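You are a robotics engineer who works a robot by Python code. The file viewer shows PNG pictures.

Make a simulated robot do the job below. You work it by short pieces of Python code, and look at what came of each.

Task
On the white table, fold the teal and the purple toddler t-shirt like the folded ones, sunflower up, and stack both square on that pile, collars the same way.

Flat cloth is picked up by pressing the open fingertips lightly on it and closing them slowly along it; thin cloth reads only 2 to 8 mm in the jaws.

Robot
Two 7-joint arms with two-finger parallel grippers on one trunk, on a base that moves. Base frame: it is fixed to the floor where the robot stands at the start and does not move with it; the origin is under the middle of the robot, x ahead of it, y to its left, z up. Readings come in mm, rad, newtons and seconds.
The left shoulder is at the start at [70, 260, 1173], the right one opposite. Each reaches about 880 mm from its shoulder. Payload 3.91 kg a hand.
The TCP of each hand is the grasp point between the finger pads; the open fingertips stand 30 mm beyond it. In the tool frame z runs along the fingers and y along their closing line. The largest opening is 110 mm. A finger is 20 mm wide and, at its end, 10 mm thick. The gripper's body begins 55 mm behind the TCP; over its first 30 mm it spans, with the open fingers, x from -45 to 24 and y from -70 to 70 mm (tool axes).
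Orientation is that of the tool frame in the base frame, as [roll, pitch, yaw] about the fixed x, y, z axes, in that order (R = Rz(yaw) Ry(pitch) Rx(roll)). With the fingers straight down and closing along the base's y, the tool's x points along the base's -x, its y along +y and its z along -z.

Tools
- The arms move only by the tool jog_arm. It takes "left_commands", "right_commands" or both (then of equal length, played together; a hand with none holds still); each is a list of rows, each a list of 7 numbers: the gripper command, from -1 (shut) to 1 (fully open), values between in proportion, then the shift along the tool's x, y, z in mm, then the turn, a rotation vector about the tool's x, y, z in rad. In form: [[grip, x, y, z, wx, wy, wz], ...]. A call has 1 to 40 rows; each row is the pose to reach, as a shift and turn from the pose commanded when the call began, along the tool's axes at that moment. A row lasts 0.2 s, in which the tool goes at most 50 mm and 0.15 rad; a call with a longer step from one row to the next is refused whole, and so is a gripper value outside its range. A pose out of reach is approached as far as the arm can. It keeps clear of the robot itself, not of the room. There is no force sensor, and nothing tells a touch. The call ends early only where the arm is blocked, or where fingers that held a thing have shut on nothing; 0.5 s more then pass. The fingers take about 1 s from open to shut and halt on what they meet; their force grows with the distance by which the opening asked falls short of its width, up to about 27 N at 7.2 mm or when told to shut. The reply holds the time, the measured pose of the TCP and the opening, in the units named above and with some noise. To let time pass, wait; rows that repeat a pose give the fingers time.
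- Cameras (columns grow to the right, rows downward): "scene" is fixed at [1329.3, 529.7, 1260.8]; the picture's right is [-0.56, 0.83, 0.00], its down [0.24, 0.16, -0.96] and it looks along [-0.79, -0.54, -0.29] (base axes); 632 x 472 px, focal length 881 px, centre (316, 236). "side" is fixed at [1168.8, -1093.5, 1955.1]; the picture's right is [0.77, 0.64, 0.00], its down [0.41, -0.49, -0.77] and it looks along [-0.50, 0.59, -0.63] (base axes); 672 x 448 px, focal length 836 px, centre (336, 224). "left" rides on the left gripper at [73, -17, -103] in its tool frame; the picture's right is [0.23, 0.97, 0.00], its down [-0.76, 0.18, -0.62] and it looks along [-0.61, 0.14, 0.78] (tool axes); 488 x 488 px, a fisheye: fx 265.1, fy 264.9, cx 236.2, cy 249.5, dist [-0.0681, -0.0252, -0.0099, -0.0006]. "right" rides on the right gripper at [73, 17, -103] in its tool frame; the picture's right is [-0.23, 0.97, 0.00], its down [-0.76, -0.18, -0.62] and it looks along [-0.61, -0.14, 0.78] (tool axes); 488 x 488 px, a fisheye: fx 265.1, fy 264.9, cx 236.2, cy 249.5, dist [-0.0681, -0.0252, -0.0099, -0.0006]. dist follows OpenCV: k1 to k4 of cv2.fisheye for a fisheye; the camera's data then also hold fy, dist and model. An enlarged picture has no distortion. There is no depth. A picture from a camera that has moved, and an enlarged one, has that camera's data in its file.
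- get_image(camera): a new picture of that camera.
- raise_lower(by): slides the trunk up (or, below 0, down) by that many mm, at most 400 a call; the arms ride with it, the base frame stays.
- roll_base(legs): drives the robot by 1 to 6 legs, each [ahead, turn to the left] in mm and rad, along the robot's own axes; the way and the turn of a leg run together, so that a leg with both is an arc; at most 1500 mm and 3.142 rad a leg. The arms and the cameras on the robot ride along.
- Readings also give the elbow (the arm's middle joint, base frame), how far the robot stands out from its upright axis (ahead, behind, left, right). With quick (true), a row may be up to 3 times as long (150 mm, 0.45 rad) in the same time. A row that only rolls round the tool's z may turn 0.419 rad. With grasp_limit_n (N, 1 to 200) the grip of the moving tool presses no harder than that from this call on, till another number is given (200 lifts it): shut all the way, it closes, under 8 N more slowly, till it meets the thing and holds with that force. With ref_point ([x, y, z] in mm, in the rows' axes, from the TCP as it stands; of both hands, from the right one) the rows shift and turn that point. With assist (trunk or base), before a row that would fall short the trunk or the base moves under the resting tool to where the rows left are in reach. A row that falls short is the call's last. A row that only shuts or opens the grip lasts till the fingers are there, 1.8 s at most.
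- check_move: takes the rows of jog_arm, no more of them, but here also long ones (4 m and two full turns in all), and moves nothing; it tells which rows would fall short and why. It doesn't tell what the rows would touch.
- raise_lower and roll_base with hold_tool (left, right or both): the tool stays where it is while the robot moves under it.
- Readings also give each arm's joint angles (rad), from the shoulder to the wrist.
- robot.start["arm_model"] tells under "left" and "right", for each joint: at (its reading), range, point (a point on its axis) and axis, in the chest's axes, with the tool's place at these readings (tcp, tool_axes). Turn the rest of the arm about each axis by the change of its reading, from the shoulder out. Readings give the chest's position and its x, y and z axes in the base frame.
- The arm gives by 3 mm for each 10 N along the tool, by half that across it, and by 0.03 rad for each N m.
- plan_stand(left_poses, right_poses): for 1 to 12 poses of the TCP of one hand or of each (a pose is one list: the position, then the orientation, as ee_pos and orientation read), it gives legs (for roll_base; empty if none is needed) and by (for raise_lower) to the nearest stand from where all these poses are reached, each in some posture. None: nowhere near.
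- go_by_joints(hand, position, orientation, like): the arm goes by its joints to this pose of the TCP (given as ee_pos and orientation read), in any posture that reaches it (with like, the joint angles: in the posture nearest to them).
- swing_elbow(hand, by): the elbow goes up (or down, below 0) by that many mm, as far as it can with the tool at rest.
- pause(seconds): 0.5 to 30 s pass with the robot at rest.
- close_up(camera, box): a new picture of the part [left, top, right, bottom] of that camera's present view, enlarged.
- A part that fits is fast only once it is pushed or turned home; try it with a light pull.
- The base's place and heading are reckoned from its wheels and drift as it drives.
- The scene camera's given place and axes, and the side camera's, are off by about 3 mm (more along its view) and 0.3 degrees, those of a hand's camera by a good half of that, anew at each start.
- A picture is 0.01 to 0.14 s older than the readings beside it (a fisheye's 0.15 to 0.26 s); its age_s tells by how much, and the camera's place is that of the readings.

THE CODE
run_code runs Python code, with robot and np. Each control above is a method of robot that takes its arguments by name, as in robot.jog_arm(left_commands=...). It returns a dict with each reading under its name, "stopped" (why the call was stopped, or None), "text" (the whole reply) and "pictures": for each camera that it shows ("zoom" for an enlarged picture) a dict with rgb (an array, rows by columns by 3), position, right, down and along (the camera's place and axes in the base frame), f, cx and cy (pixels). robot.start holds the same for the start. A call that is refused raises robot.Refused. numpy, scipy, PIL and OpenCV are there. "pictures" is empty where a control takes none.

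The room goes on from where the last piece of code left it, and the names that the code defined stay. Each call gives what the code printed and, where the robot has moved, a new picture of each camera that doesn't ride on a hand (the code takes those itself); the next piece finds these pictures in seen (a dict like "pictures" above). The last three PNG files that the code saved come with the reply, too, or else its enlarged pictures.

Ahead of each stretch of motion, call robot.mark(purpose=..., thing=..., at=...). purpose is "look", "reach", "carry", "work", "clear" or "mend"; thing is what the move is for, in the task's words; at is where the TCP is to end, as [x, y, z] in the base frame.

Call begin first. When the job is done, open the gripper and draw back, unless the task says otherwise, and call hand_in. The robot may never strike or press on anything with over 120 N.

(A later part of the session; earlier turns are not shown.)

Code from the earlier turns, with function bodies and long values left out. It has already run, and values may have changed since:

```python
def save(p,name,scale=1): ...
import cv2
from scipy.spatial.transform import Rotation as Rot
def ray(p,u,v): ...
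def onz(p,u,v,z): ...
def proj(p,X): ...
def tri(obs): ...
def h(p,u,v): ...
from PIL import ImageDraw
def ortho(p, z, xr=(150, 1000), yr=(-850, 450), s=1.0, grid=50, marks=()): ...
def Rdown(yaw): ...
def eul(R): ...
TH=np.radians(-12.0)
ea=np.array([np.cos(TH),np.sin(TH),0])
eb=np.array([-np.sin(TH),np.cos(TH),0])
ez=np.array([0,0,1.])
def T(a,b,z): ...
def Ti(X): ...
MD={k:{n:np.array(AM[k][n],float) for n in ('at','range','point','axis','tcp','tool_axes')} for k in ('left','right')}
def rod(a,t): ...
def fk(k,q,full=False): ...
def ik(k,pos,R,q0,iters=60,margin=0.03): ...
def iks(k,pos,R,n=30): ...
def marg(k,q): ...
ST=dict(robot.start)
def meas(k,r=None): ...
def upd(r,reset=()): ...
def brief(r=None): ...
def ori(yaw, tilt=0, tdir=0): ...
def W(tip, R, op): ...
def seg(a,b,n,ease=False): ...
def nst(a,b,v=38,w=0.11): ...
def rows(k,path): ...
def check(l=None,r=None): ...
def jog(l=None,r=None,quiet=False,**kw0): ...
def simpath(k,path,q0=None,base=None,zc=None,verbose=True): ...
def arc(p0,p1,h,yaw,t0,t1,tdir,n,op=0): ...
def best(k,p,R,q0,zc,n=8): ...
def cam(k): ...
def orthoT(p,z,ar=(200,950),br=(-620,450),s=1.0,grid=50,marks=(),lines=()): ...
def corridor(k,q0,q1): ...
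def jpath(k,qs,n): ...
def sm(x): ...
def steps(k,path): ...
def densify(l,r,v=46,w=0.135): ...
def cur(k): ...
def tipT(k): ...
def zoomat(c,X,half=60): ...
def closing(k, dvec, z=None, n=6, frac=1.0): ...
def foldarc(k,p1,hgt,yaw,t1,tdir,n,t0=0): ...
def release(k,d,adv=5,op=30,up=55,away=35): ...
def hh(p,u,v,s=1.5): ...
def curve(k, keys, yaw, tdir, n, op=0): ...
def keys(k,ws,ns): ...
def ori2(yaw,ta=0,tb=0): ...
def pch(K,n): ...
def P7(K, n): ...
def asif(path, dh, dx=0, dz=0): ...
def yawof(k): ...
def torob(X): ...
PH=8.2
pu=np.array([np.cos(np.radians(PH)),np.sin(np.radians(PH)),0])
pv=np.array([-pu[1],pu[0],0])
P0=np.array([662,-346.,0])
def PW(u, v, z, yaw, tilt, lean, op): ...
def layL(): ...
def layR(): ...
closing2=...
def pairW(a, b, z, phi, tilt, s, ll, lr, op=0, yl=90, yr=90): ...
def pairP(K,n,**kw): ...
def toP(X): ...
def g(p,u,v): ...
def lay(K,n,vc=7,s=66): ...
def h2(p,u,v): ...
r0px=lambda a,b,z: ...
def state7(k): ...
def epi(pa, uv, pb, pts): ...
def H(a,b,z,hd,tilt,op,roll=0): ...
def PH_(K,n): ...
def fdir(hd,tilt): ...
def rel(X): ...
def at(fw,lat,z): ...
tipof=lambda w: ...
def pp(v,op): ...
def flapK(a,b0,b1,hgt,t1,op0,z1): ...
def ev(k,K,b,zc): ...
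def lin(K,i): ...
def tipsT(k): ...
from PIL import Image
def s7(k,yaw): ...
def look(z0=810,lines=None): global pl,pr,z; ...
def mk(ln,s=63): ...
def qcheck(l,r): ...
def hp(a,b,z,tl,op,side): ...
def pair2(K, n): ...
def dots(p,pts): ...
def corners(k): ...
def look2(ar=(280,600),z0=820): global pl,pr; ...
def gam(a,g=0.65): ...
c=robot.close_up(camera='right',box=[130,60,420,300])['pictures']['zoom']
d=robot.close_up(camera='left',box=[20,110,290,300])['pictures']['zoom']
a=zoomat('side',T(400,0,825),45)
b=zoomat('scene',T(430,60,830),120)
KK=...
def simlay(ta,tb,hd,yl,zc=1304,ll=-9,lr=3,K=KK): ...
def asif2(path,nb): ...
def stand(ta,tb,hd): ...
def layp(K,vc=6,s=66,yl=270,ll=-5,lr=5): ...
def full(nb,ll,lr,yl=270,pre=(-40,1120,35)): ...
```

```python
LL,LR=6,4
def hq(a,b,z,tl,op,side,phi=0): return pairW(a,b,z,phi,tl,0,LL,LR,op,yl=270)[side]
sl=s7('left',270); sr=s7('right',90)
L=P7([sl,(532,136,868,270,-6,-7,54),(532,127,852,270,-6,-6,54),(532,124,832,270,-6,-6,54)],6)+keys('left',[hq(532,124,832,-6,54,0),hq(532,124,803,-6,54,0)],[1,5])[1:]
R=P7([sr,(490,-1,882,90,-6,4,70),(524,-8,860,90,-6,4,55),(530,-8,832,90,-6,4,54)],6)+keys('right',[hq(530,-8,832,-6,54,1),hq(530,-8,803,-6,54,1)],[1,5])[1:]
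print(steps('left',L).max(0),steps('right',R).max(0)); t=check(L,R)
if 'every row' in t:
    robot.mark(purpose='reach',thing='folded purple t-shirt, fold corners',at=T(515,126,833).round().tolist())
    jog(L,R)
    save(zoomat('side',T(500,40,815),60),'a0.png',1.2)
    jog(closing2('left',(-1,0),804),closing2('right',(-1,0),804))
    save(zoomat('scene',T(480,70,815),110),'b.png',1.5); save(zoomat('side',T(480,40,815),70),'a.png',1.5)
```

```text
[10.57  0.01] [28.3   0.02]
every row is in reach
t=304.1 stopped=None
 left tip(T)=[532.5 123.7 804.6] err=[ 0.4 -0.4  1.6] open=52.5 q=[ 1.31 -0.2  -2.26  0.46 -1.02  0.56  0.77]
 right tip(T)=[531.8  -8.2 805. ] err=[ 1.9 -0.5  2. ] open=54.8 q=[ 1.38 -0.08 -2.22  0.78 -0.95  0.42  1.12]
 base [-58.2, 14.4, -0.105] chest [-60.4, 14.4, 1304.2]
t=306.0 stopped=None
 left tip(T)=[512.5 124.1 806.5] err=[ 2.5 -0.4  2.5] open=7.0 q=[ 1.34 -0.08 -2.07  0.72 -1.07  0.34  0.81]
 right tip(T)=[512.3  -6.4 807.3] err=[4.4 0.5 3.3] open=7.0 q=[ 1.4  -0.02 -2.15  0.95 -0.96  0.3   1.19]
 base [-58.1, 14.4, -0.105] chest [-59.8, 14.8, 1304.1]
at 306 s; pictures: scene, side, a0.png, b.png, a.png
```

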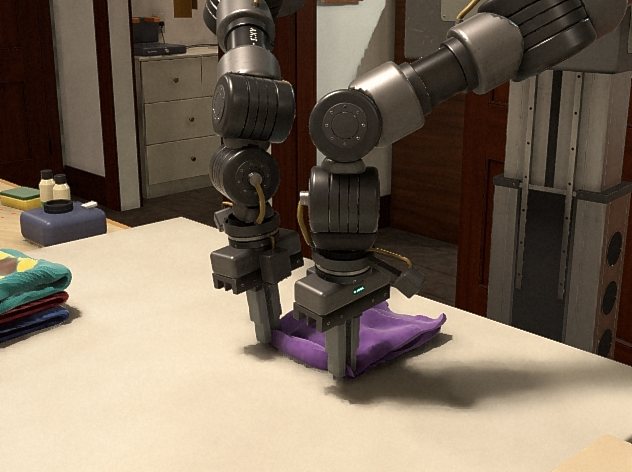

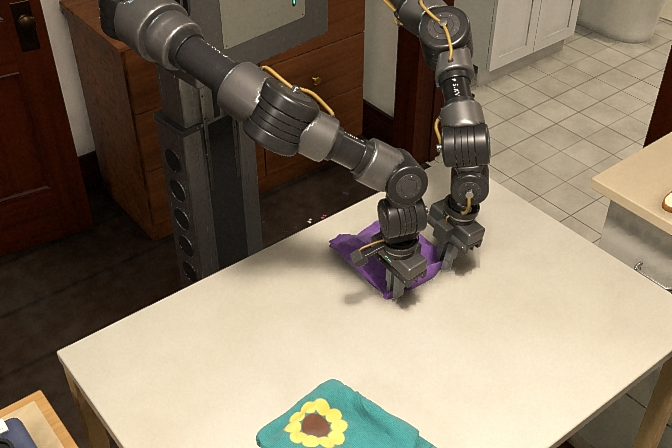

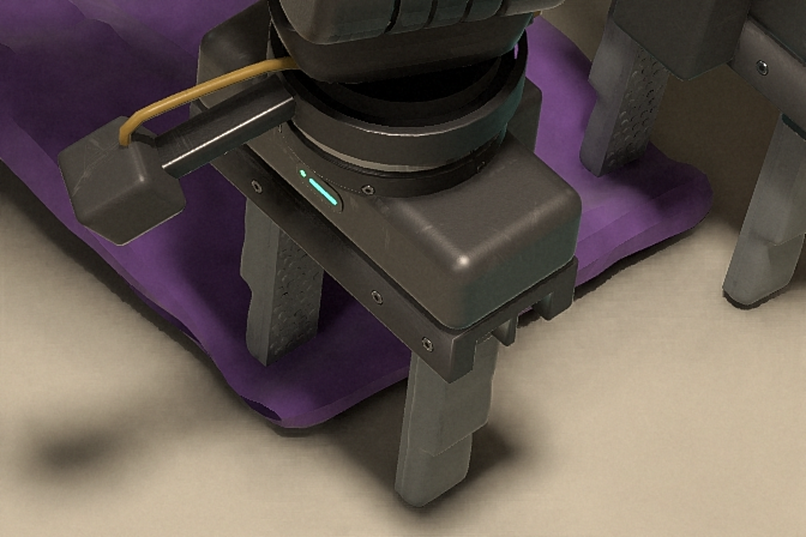

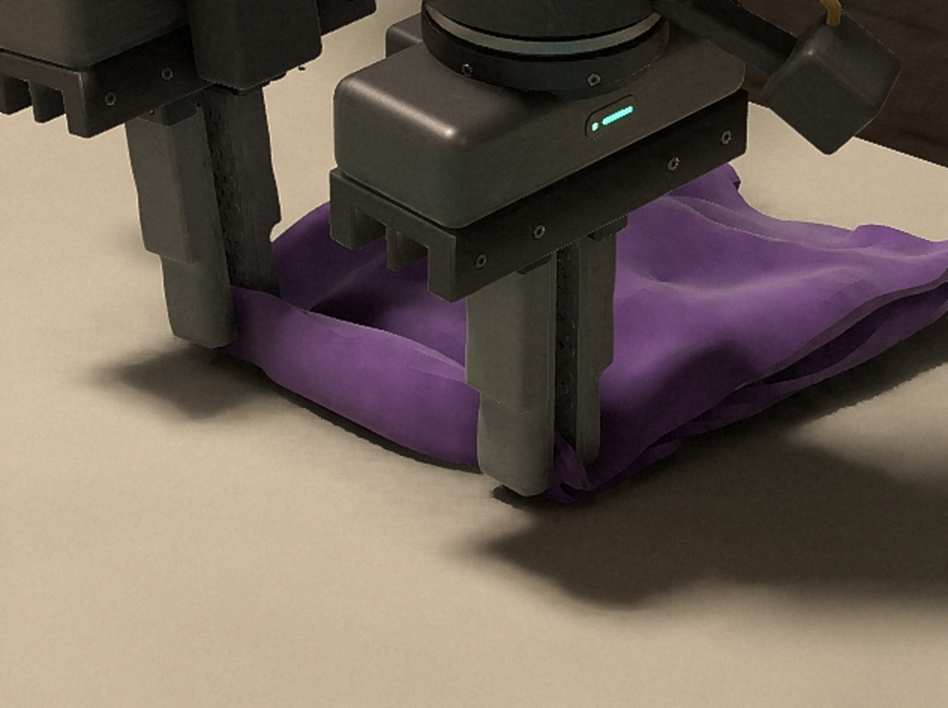

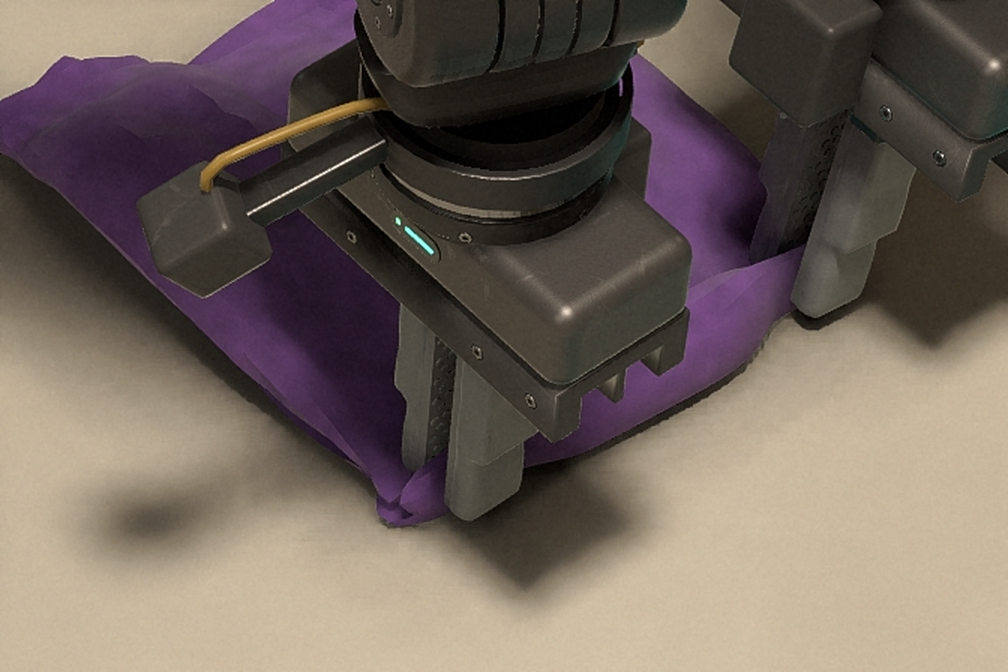

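```python
nb=stand(142,-46,-32.3)
l0,r0=layp([(-30,1120,35)],ll=-LL,lr=LR); l0=asif2(l0,nb)[0]; r0=asif2(r0,nb)[0]
mid=Ti((l0[0]+30*l0[1][:,2]+r0[0]+30*r0[1][:,2])/2); print(mid, PH+32.3+np.degrees(ST['robot x, y, heading'][2]-TH))
phi=PH+32.3+np.degrees(ST['robot x, y, heading'][2]-TH)
K=[(509,58,805,0,-6,66,LL,LR),(505,58,862,0,0,66,LL,LR),(484,58,942,0,9,66,LL,LR),(470,58,1020,2,18,66,LL,LR),(480,62,1075,17,25,66,LL,LR),((480+mid[0])/2,(62+mid[1])/2,1108,33,31,66,LL,LR),(mid[0],mid[1],1120,phi,35,66,LL,LR)]
L,R=pairP(K,24,yl=270); print(steps('left',L).max(0),steps('right',R).max(0))
for st in ((142,-46,-32.3),(134,-42,-33.3),(150,-50,-31.3)):
    l,r=layp([(60,1120,40),(150,1115,48)]+KK[:-1],ll=-LL,lr=LR)
    print(st,qcheck(L+asif2(l,stand(*st)),R+asif2(r,stand(*st))))
```

```text
[ 509.21   71.07 1120.  ] 46.483943151126354
[22.31  0.09] [22.31  0.09]
(142, -46, -32.3) OK
(134, -42, -33.3) OK
(150, -50, -31.3) OK
at 306 s; pictures: scene, side
```

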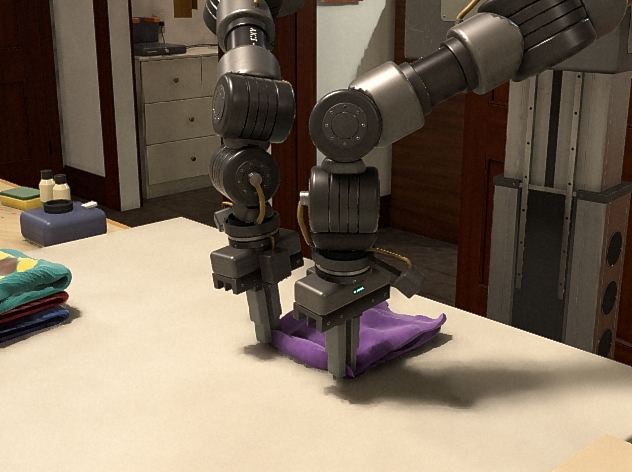

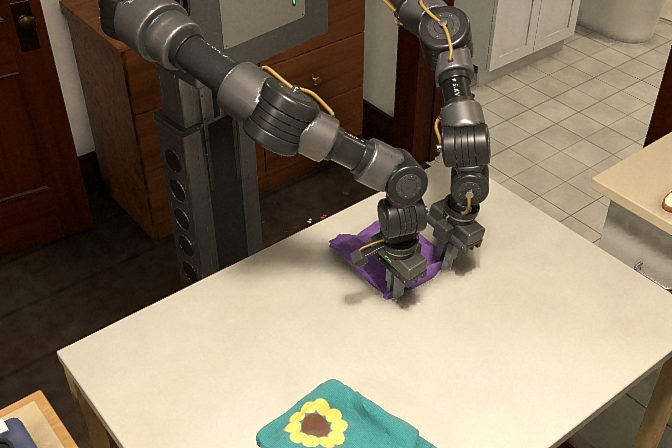

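```python
robot.mark(purpose='carry',thing='folded purple t-shirt',at=(P0+9*pu+6*pv+[0,0,906]).round().tolist())
jog(L,R)
save(zoomat('scene',T(505,70,1010),170),'b.png',1.5); save(zoomat('side',T(505,70,1010),110),'a.png',1.5)
```

```text
t=311.5 stopped=None
 left tip(T)=[ 463.   116.7 1119. ] err=[ 1.8 -0.1 -0.9] open=6.5 q=[ 2.18 -0.19 -2.1   1.88 -1.3   0.03  2.62]
 right tip(T)=[ 560.7   25.2 1119.1] err=[ 3.4 -1.1 -0.9] open=6.1 q=[ 1.9   0.39 -1.89  1.75 -0.8  -0.06  0.67]
 base [-58.2, 14.4, -0.105] chest [-58.9, 14.1, 1304.0]
at 312 s; pictures: scene, side, b.png, a.png
```

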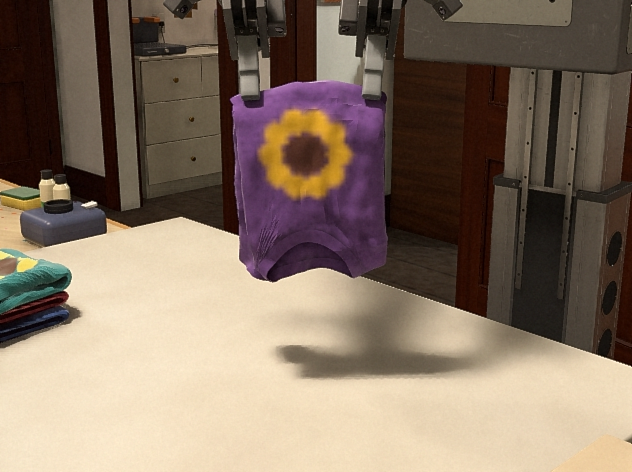

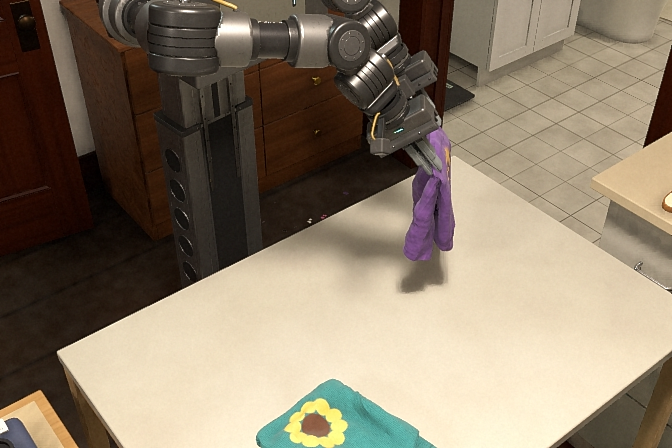

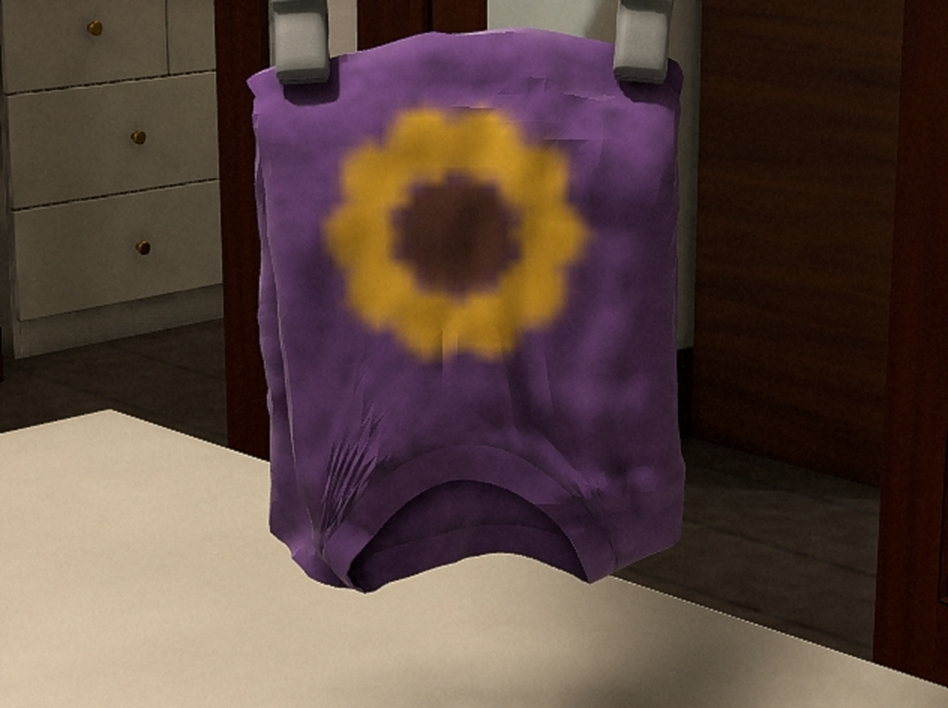

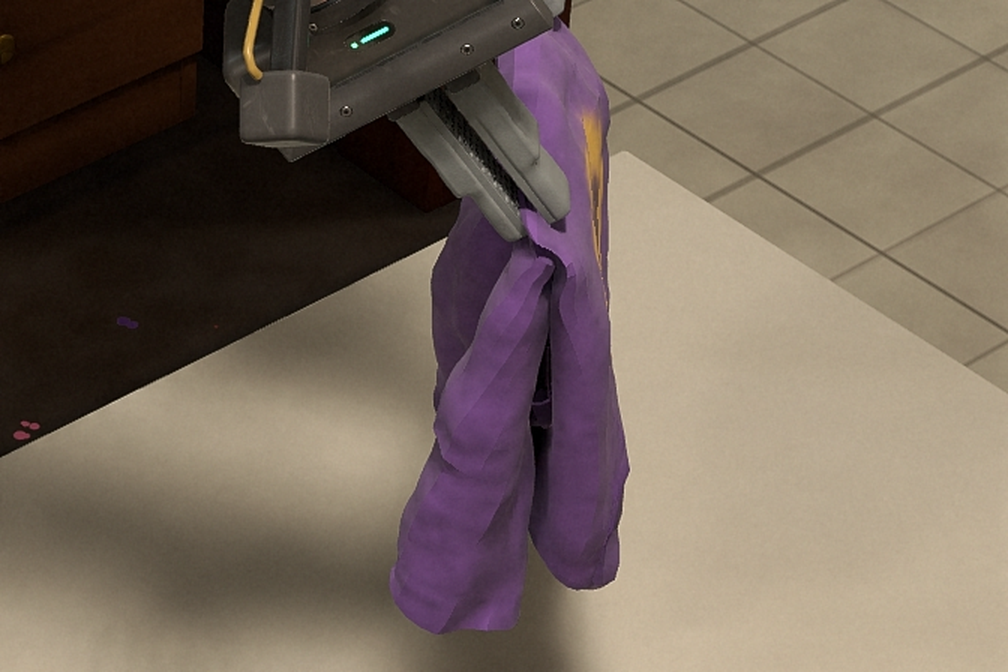

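```python
b=zoomat('scene',T(505,70,1010),170); a=zoomat('side',T(505,70,1010),110)
fw=np.array([np.cos(np.radians(phi)),np.sin(np.radians(phi)),0]); lf=np.array([-fw[1],fw[0],0])
def rel(X): d=Ti(X)-mid; return np.array([d@fw,d@lf,d[2]]).round(1)
for n,(u1,v1),(u2,v2) in (('collar tip R',(600,586),(364,592)),('hem corner R',(440,633),(272,532))):
    X,e=tri([(a,u1/1.5,v1/1.5),(b,u2/1.5,v2/1.5)]); print(n,rel(X),e)
# outline on the hanging plane
for u,v in ((247,78),(684,70),(364,592),(594,584),(682,540),(455,232),(470,32)):
    o,dv=ray(b,u/1.5,v/1.5); o_=Ti(o); dd=Ti(dv); s_=((mid+12*fw-o_)@fw)/(dd@fw); print((u,v),rel(o+dv*s_))
r=robot.roll_base(legs=[[211,-0.668]]); upd(r,('left','right')); brief()
print(Ti(np.array(ST['robot x, y, heading'][:2]+[0])), np.degrees(ST['robot x, y, heading'][2]-TH), toP(T(*tipT('left'))),toP(T(*tipT('right'))))
pl=cam('left'); pr=cam('right'); Image.fromarray(np.hstack([pl['rgb'],pr['rgb']])).save('h.png')
save(robot.close_up(camera='side',box=[150,180,500,447])['pictures']['zoom'],'a.png',1.5)
save(robot.close_up(camera='scene',box=[0,60,300,380])['pictures']['zoom'],'b.png',1.5)
```

```text
collar tip R [  42.1  -43.7 -199.2] [0.2, 0.2]
hem corner R [ -22.6  -86.  -193.8] [0.7, 0.7]
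(247, 78) [ 12.  -88.6   7.5]
(684, 70) [12.  85.5 10.6]
(364, 592) [  12.   -45.1 -209.7]
(594, 584) [  12.    52.4 -206.2]
(682, 540) [  12.    89.2 -186.6]
(455, 232) [ 12.   -6.  -54.8]
(470, 32) [12.   0.3 25.7]
t=315.1 stopped=None
 left tip(T)=[ 628.9 -277.2 1119. ] err=[0. 0. 0.] open=6.5 q=[ 2.18 -0.19 -2.1   1.88 -1.3   0.03  2.62]
 right tip(T)=[ 649.3 -408.8 1118.5] err=[0. 0. 0.] open=6.1 q=[ 1.9   0.39 -1.89  1.75 -0.8  -0.07  0.67]
 base [129.6, -70.7, -0.771] chest [132.0, -75.6, 1303.9]
[141.47 -42.21   0.  ] -32.17504600458648 [ -23.   73. 1119.] [ -22.  -60. 1118.]
at 316 s; pictures: scene, side, h.png, a.png, b.png
```

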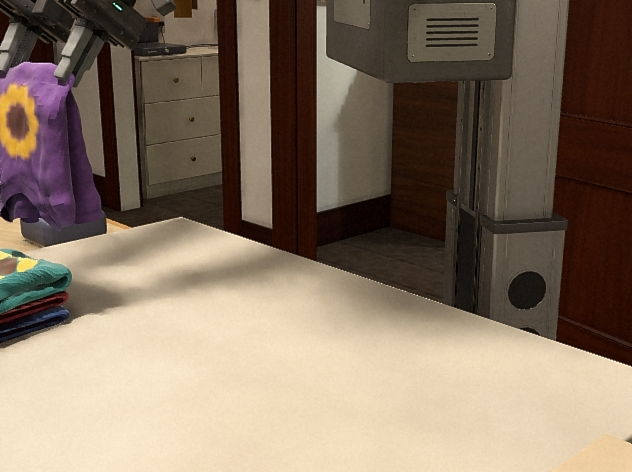

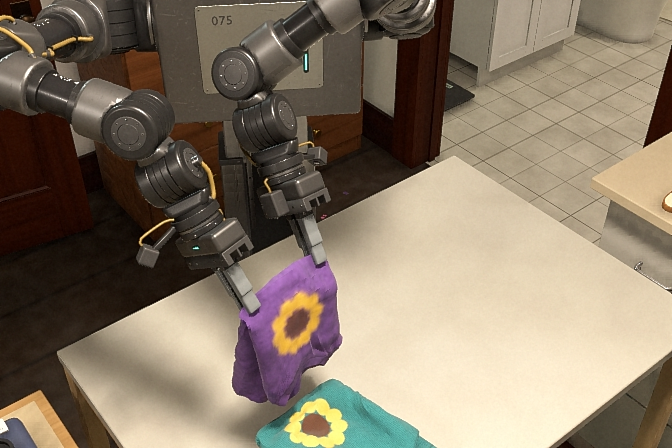

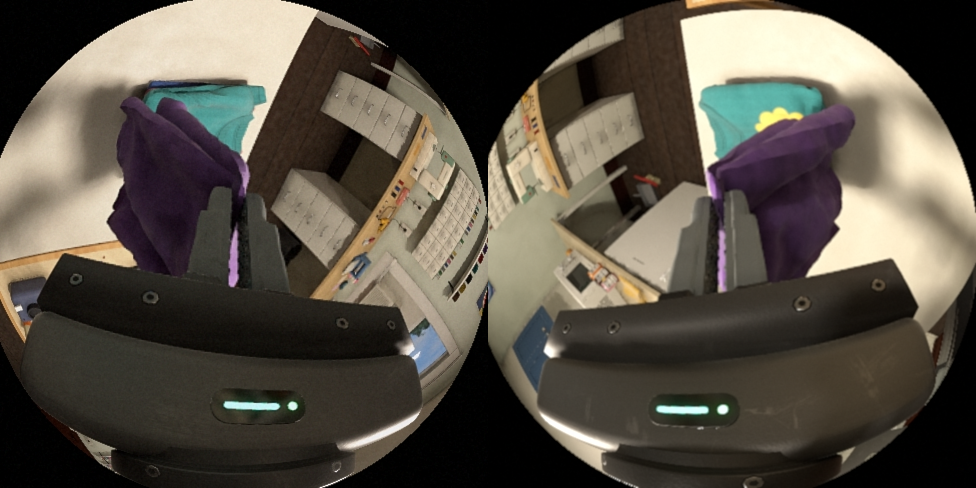

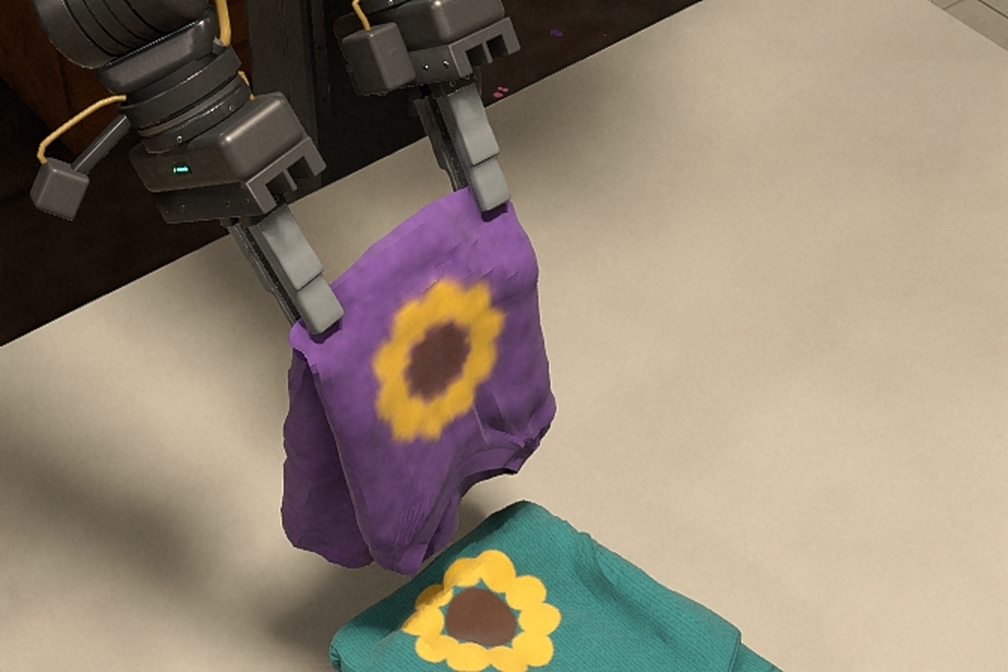

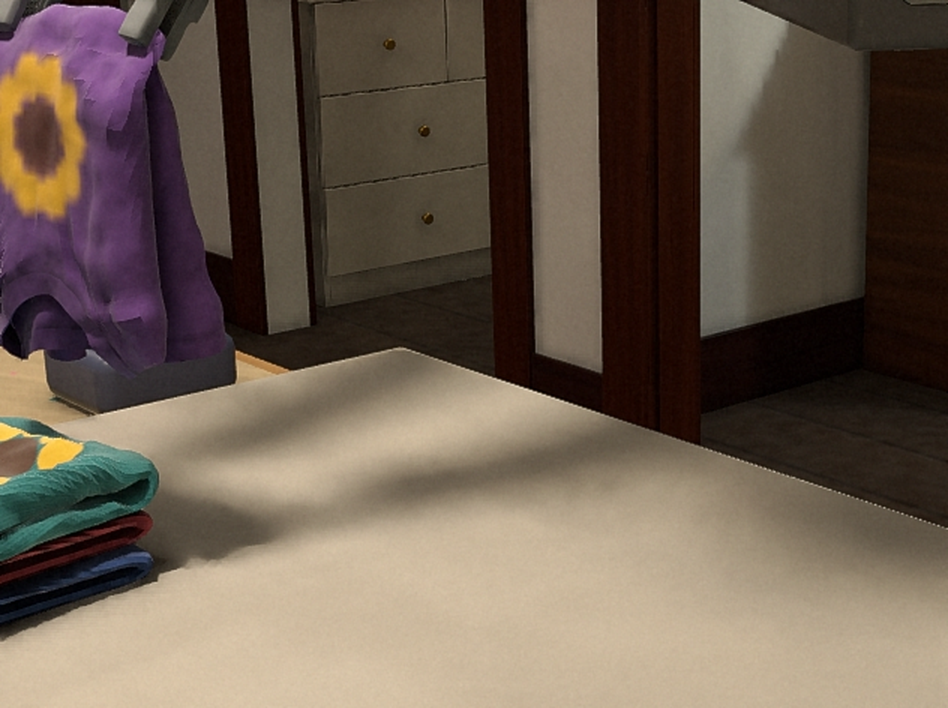

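```python
def orthoP(p,z,ur=(-40,270),vr=(-130,140),s=2.5,grid=25):
    Us=np.arange(ur[1],ur[0],-1/s); Vs=np.arange(vr[1],vr[0],-1/s); V,U=np.meshgrid(Vs,Us)
    Pt=P0+U[...,None]*pu+V[...,None]*pv+np.array([0,0,z]); Pb=Pt[...,0:1]*ea+Pt[...,1:2]*eb+Pt[...,2:3]*ez
    uv=proj(p,Pb).astype(np.float32); im=Image.fromarray(cv2.remap(p['rgb'],uv[...,0],uv[...,1],cv2.INTER_CUBIC)); d=ImageDraw.Draw(im,'RGBA')
    for x in range(int(np.ceil(ur[0]/grid)*grid),ur[1],grid):
        v=(ur[1]-x)*s; d.line([(0,v),(im.width,v)],fill=(0,0,255,50)); d.text((2,v-10),str(x),fill=(255,0,0,255))
    for y in range(int(np.ceil(vr[0]/grid)*grid),vr[1],grid):
        u=(vr[1]-y)*s; d.line([(u,0),(u,im.height)],fill=(0,0,255,50)); d.text((u+2,2),str(y),fill=(255,0,0,255))
    d.line([((vr[1]-v)*s,(ur[1]-u)*s) for u,v in ((5,-83),(5,91),(215,91),(215,-83),(5,-83))],fill=(255,255,0,255))
    return im
def side_by(ims,name):
    im=Image.new('RGB',(sum(i.width for i in ims),max(i.height for i in ims))); x=0
    for i in ims: im.paste(i,(x,0)); x+=i.width
    im.save(name)
print(P0,pu,pv)
zl=robot.close_up(camera='left',box=[120,40,300,220])['pictures']['zoom']; zr=robot.close_up(camera='right',box=[190,40,370,220])['pictures']['zoom']
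side_by([orthoP(zl,855),orthoP(zr,855)],'o.png'); side_by([orthoP(zl,810),orthoP(zr,810)],'o1.png')
Image.fromarray(np.hstack([zl['rgb'],zr['rgb']])).save('h.png')
```

```text
[ 662. -346.    0.] [0.99 0.14 0.  ] [-0.14  0.99  0.  ]
at 316 s; pictures: o.png, o1.png, h.png
```

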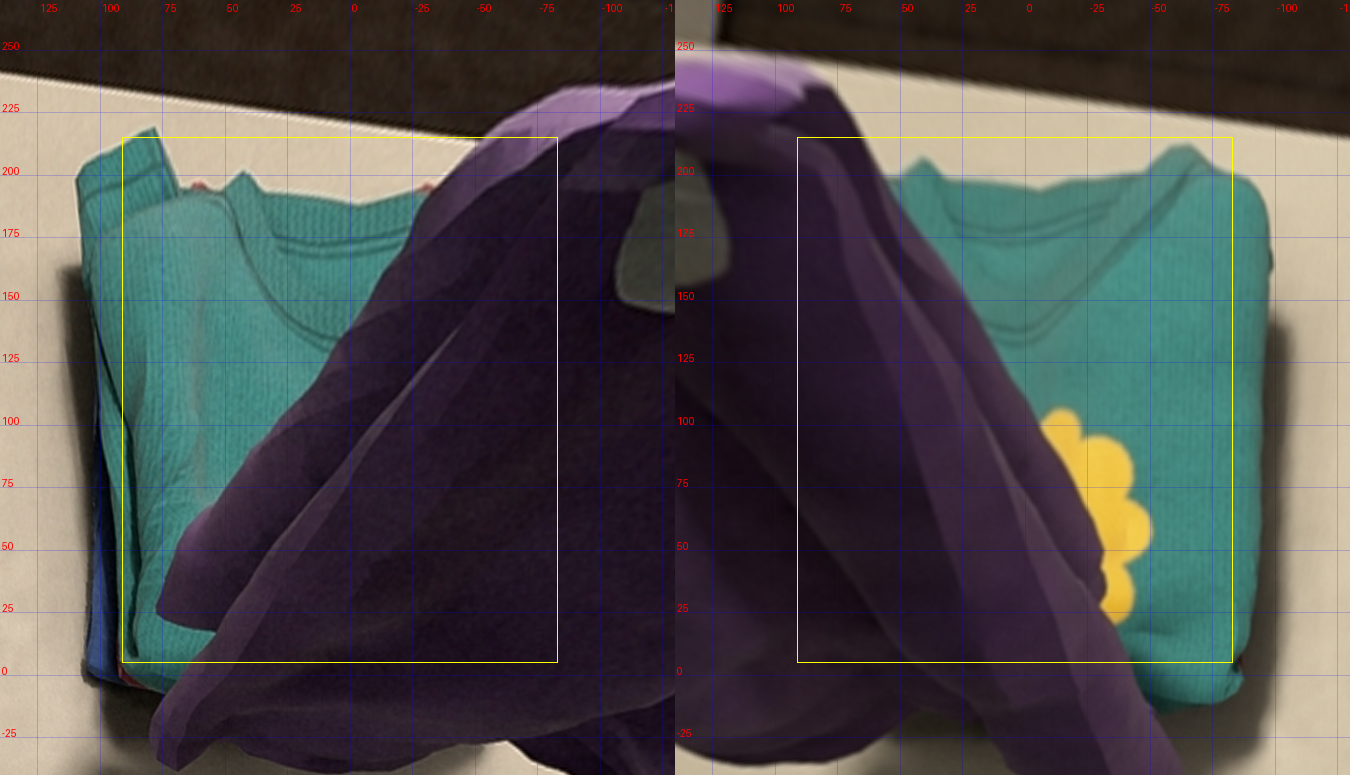

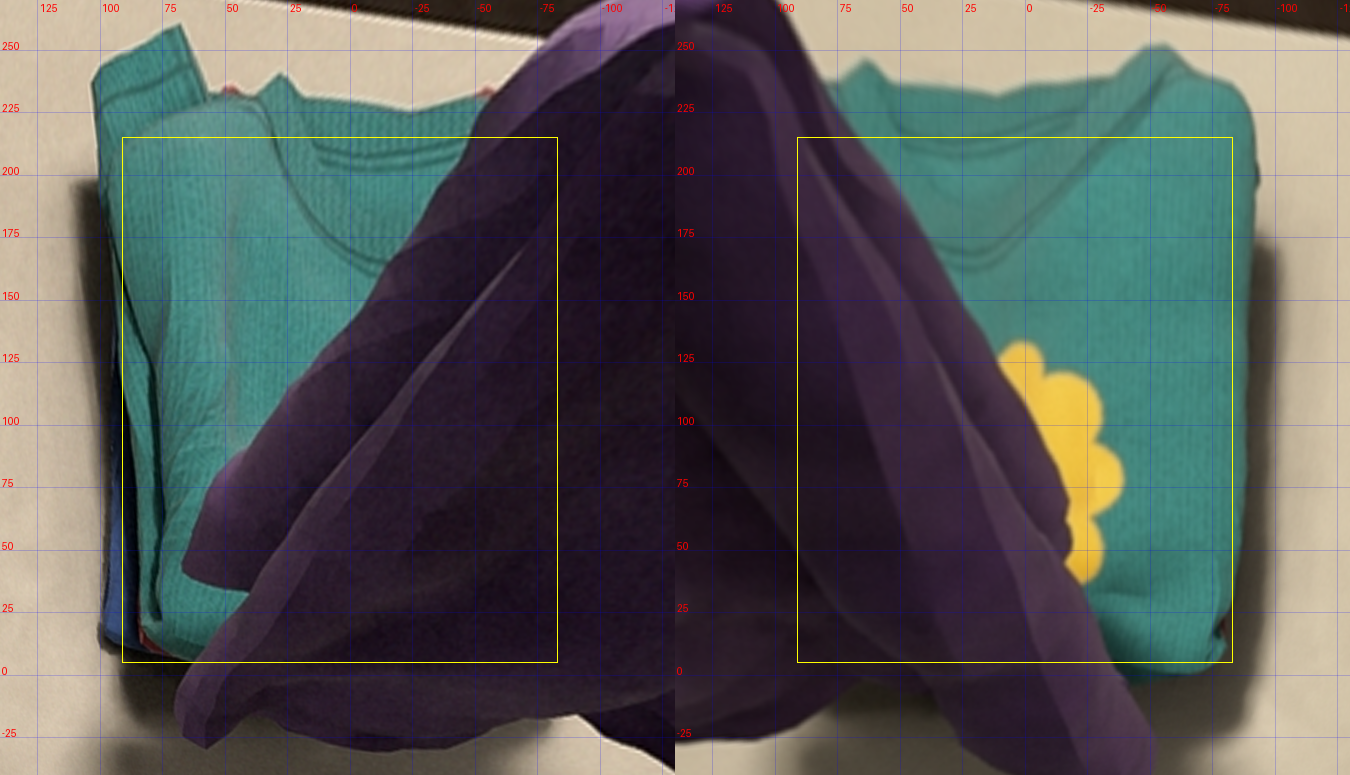

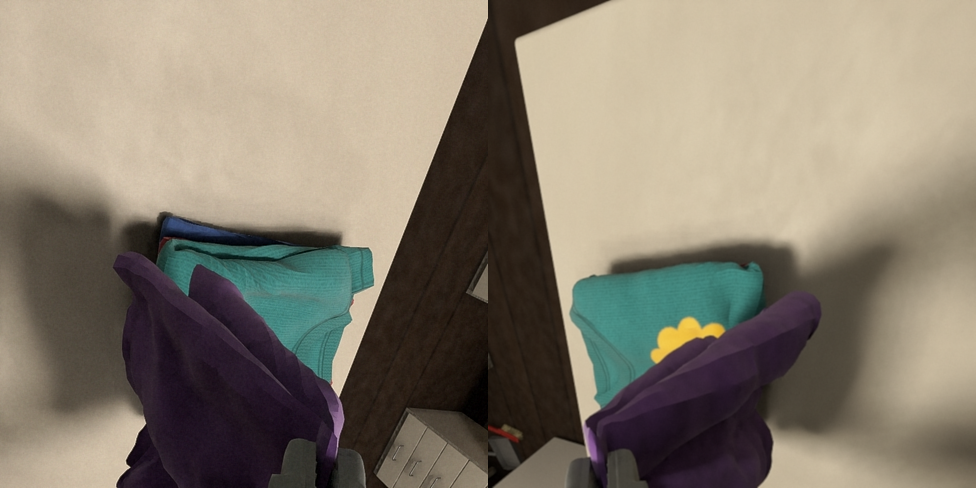

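```python
def lay2(K,n,vc=4,s=66):
    V=pch(K,n)
    return [PW(u,v+s,z,270,t,-LL,o) for u,v,z,t,o in V],[PW(u,v-s,z,90,t,LR,o) for u,v,z,t,o in V]
K1=[(-22.5,6.5,1119,35,0),(70,5,1122,42,0),(160,4,1118,50,0),(225,4,1106,60,0),(252,4,1086,70,0),(242,4,1055,70,0)]
K2=[(242,4,1055,70,0),(197,4,1037,66,0),(137,4,1000,60,0),(80,4,950,53,0),(30,4,895,47,0),(13,4,886,48,0)]
L1,R1=lay2(K1,18); L2,R2=lay2(K2,18)
print(steps('left',L1+L2).max(0),steps('right',R1+R2).max(0)); t=check(L1+L2,R1+R2)
side_by([orthoP(pl,925,(-110,80)),orthoP(pr,925,(-110,80))],'o.png')
```

```text
[25.58  0.06] [25.5   0.06]
every row is in reach
at 316 s; pictures: scene, side, o.png
```

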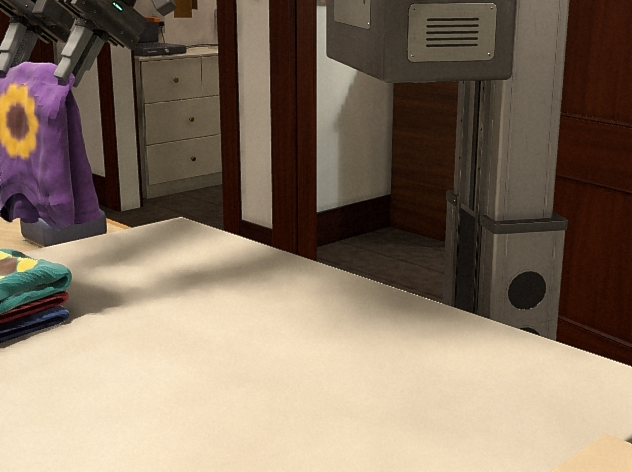

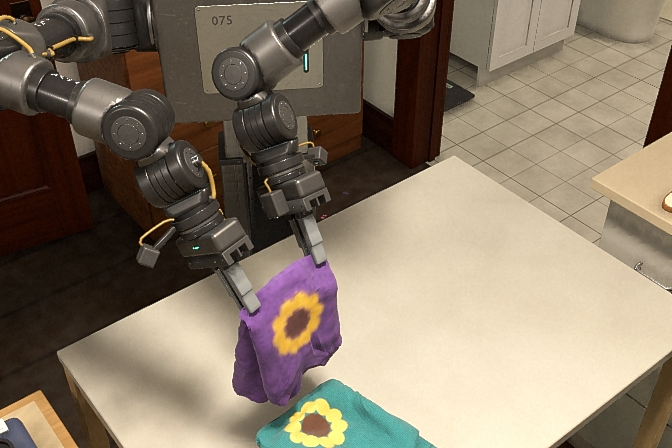

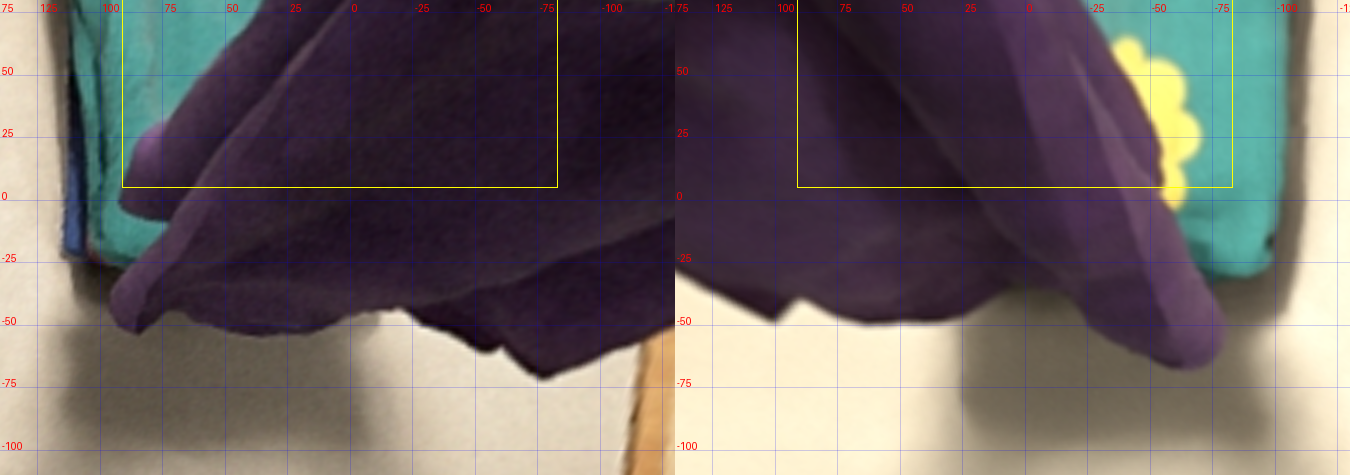

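```python
for um in (262,257,252):
    K1=[(-22.5,6.5,1119,35,0),(70,5,1122,42,0),(165,4,1118,50,0),(232,4,1106,61,0),(um,4,1084,71,0),(um-6,4,1056,72,0)]
    K2=[K1[-1],(205,4,1037,67,0),(140,4,1000,60,0),(80,4,950,53,0),(30,4,895,47,0),(13,4,886,48,0)]
    L1,R1=lay2(K1,18); L2,R2=lay2(K2,18); q=qcheck(L1+L2,R1+R2); print(um,q)
    if q=='OK': break
if q=='OK':
    jog(L1,R1)
    pl=cam('left'); pr=cam('right'); Image.fromarray(gam(np.hstack([pl['rgb'],pr['rgb']]),0.8)).resize((1464,732)).save('h.png')
    side_by([orthoP(pl,860,(60,330)),orthoP(pr,860,(60,330))],'o.png')
```

```text
262 OK
t=320.4 stopped=None
 left tip(T)=[ 904.9 -239.3 1056.7] err=[-0.3  0.9  0.8] open=6.5 q=[ 1.71 -0.06 -2.44  1.26 -1.35 -0.76  2.19]
 right tip(T)=[ 923.3 -370.7 1056.7] err=[-0.9  0.3  0.8] open=5.2 q=[ 1.35 -0.19 -1.89  0.41  0.02  0.15  0.14]
 base [129.4, -70.6, -0.771] chest [131.7, -74.3, 1304.2]
at 320 s; pictures: scene, side, h.png, o.png
```

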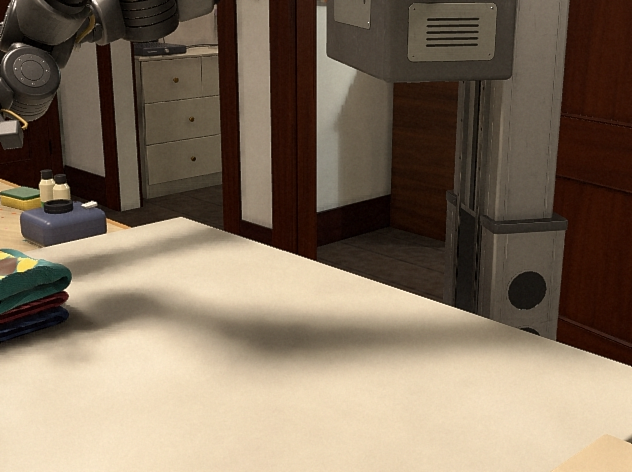

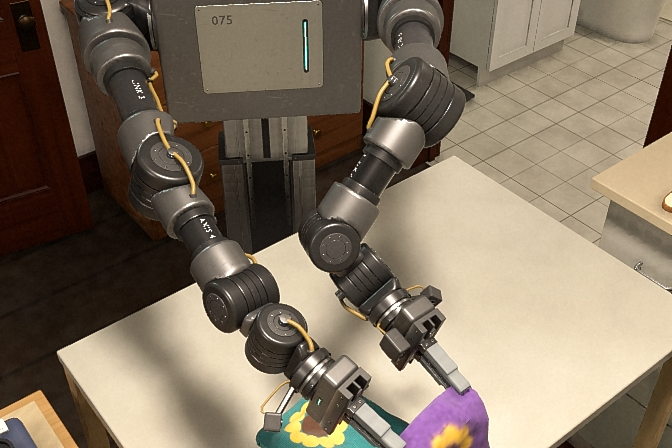

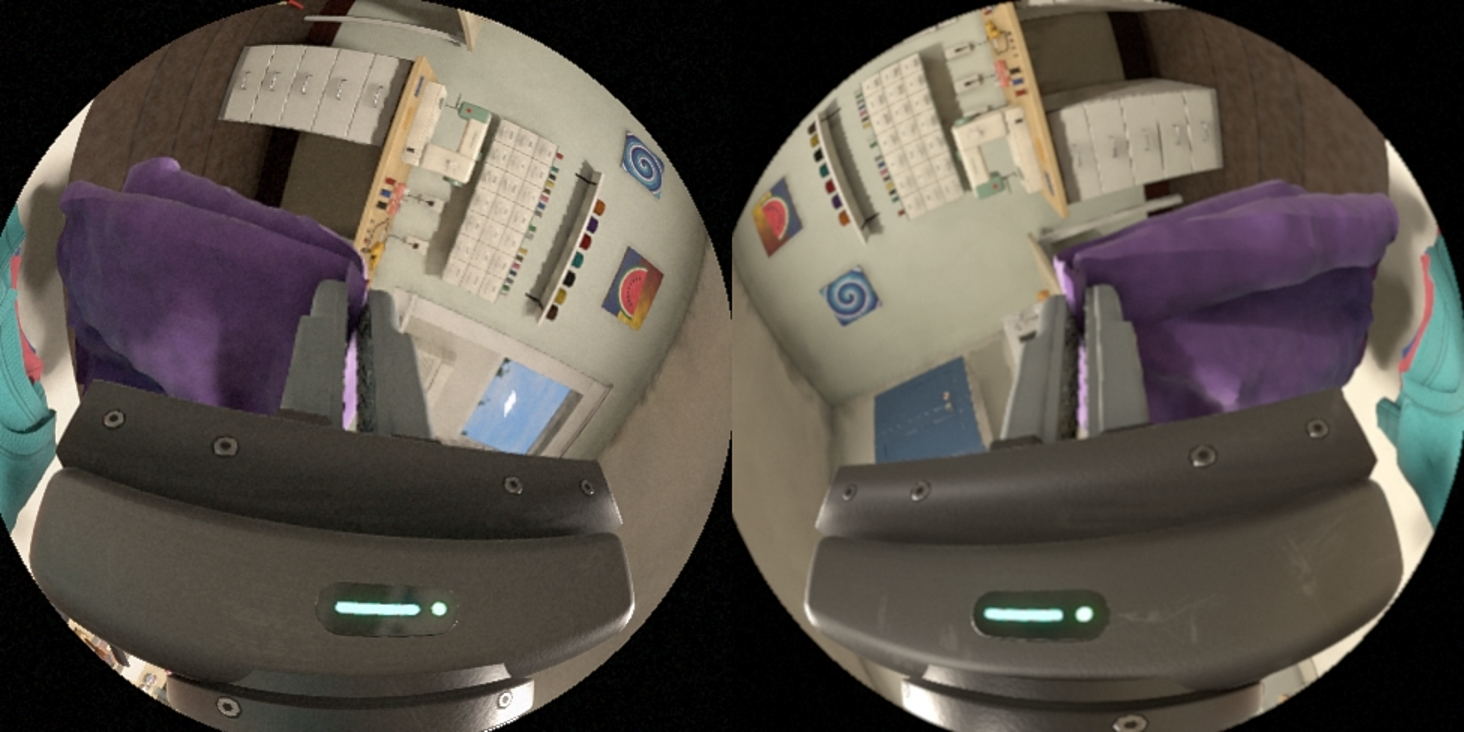

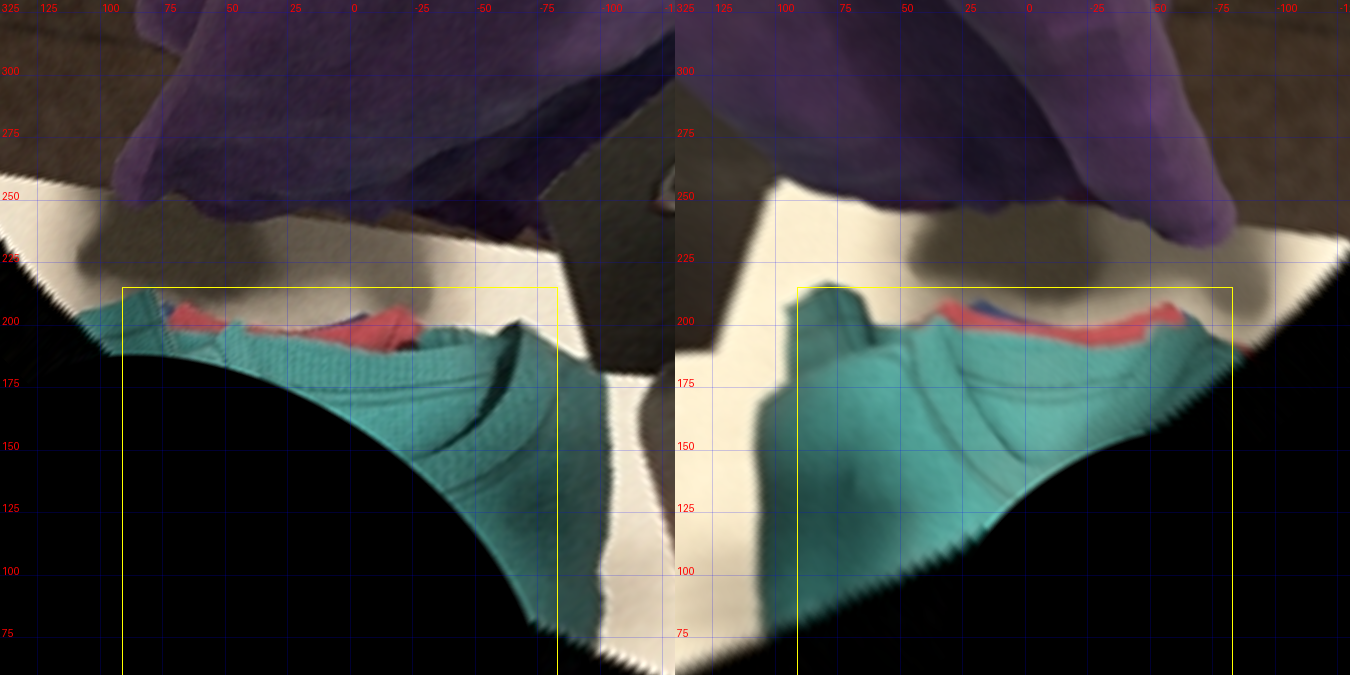

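```python
K2=[K1[-1],(213,4,1042,68,0),(148,4,1005,61,0),(84,4,953,54,0),(33,4,898,48,0),(14,4,886,48,0)]
L2,R2=lay2(K2,20); print(steps('left',L2).max(0),steps('right',R2).max(0)); t=check(L2,R2)
def look3():
    global pl,pr
    pl=cam('left'); pr=cam('right'); Image.fromarray(gam(np.hstack([pl['rgb'],pr['rgb']]),0.8)).resize((1464,732)).save('h.png')
    save(robot.close_up(camera='side',box=[220,300,460,447])['pictures']['zoom'],'a.png',1.5)
    save(robot.close_up(camera='scene',box=[0,190,160,360])['pictures']['zoom'],'b.png',1.5)
if 'every row' in t:
    jog(L2,R2); look3()
```

```text
[20.96  0.03] [20.95  0.03]
every row is in reach
t=325.7 stopped=None
 left tip(T)=[ 665.5 -273.9  887. ] err=[-0.1  0.9  1. ] open=6.3 q=[ 1.49 -0.33 -2.37  1.44 -1.47 -0.53  2.64]
 right tip(T)=[ 684.8 -404.8  886.5] err=[0.2 0.6 0.5] open=5.2 q=[ 1.37  0.35 -2.08  1.48 -0.14 -0.35  0.19]
 base [129.4, -70.6, -0.771] chest [131.6, -74.3, 1304.9]
at 327 s; pictures: scene, side, h.png, a.png, b.png
```

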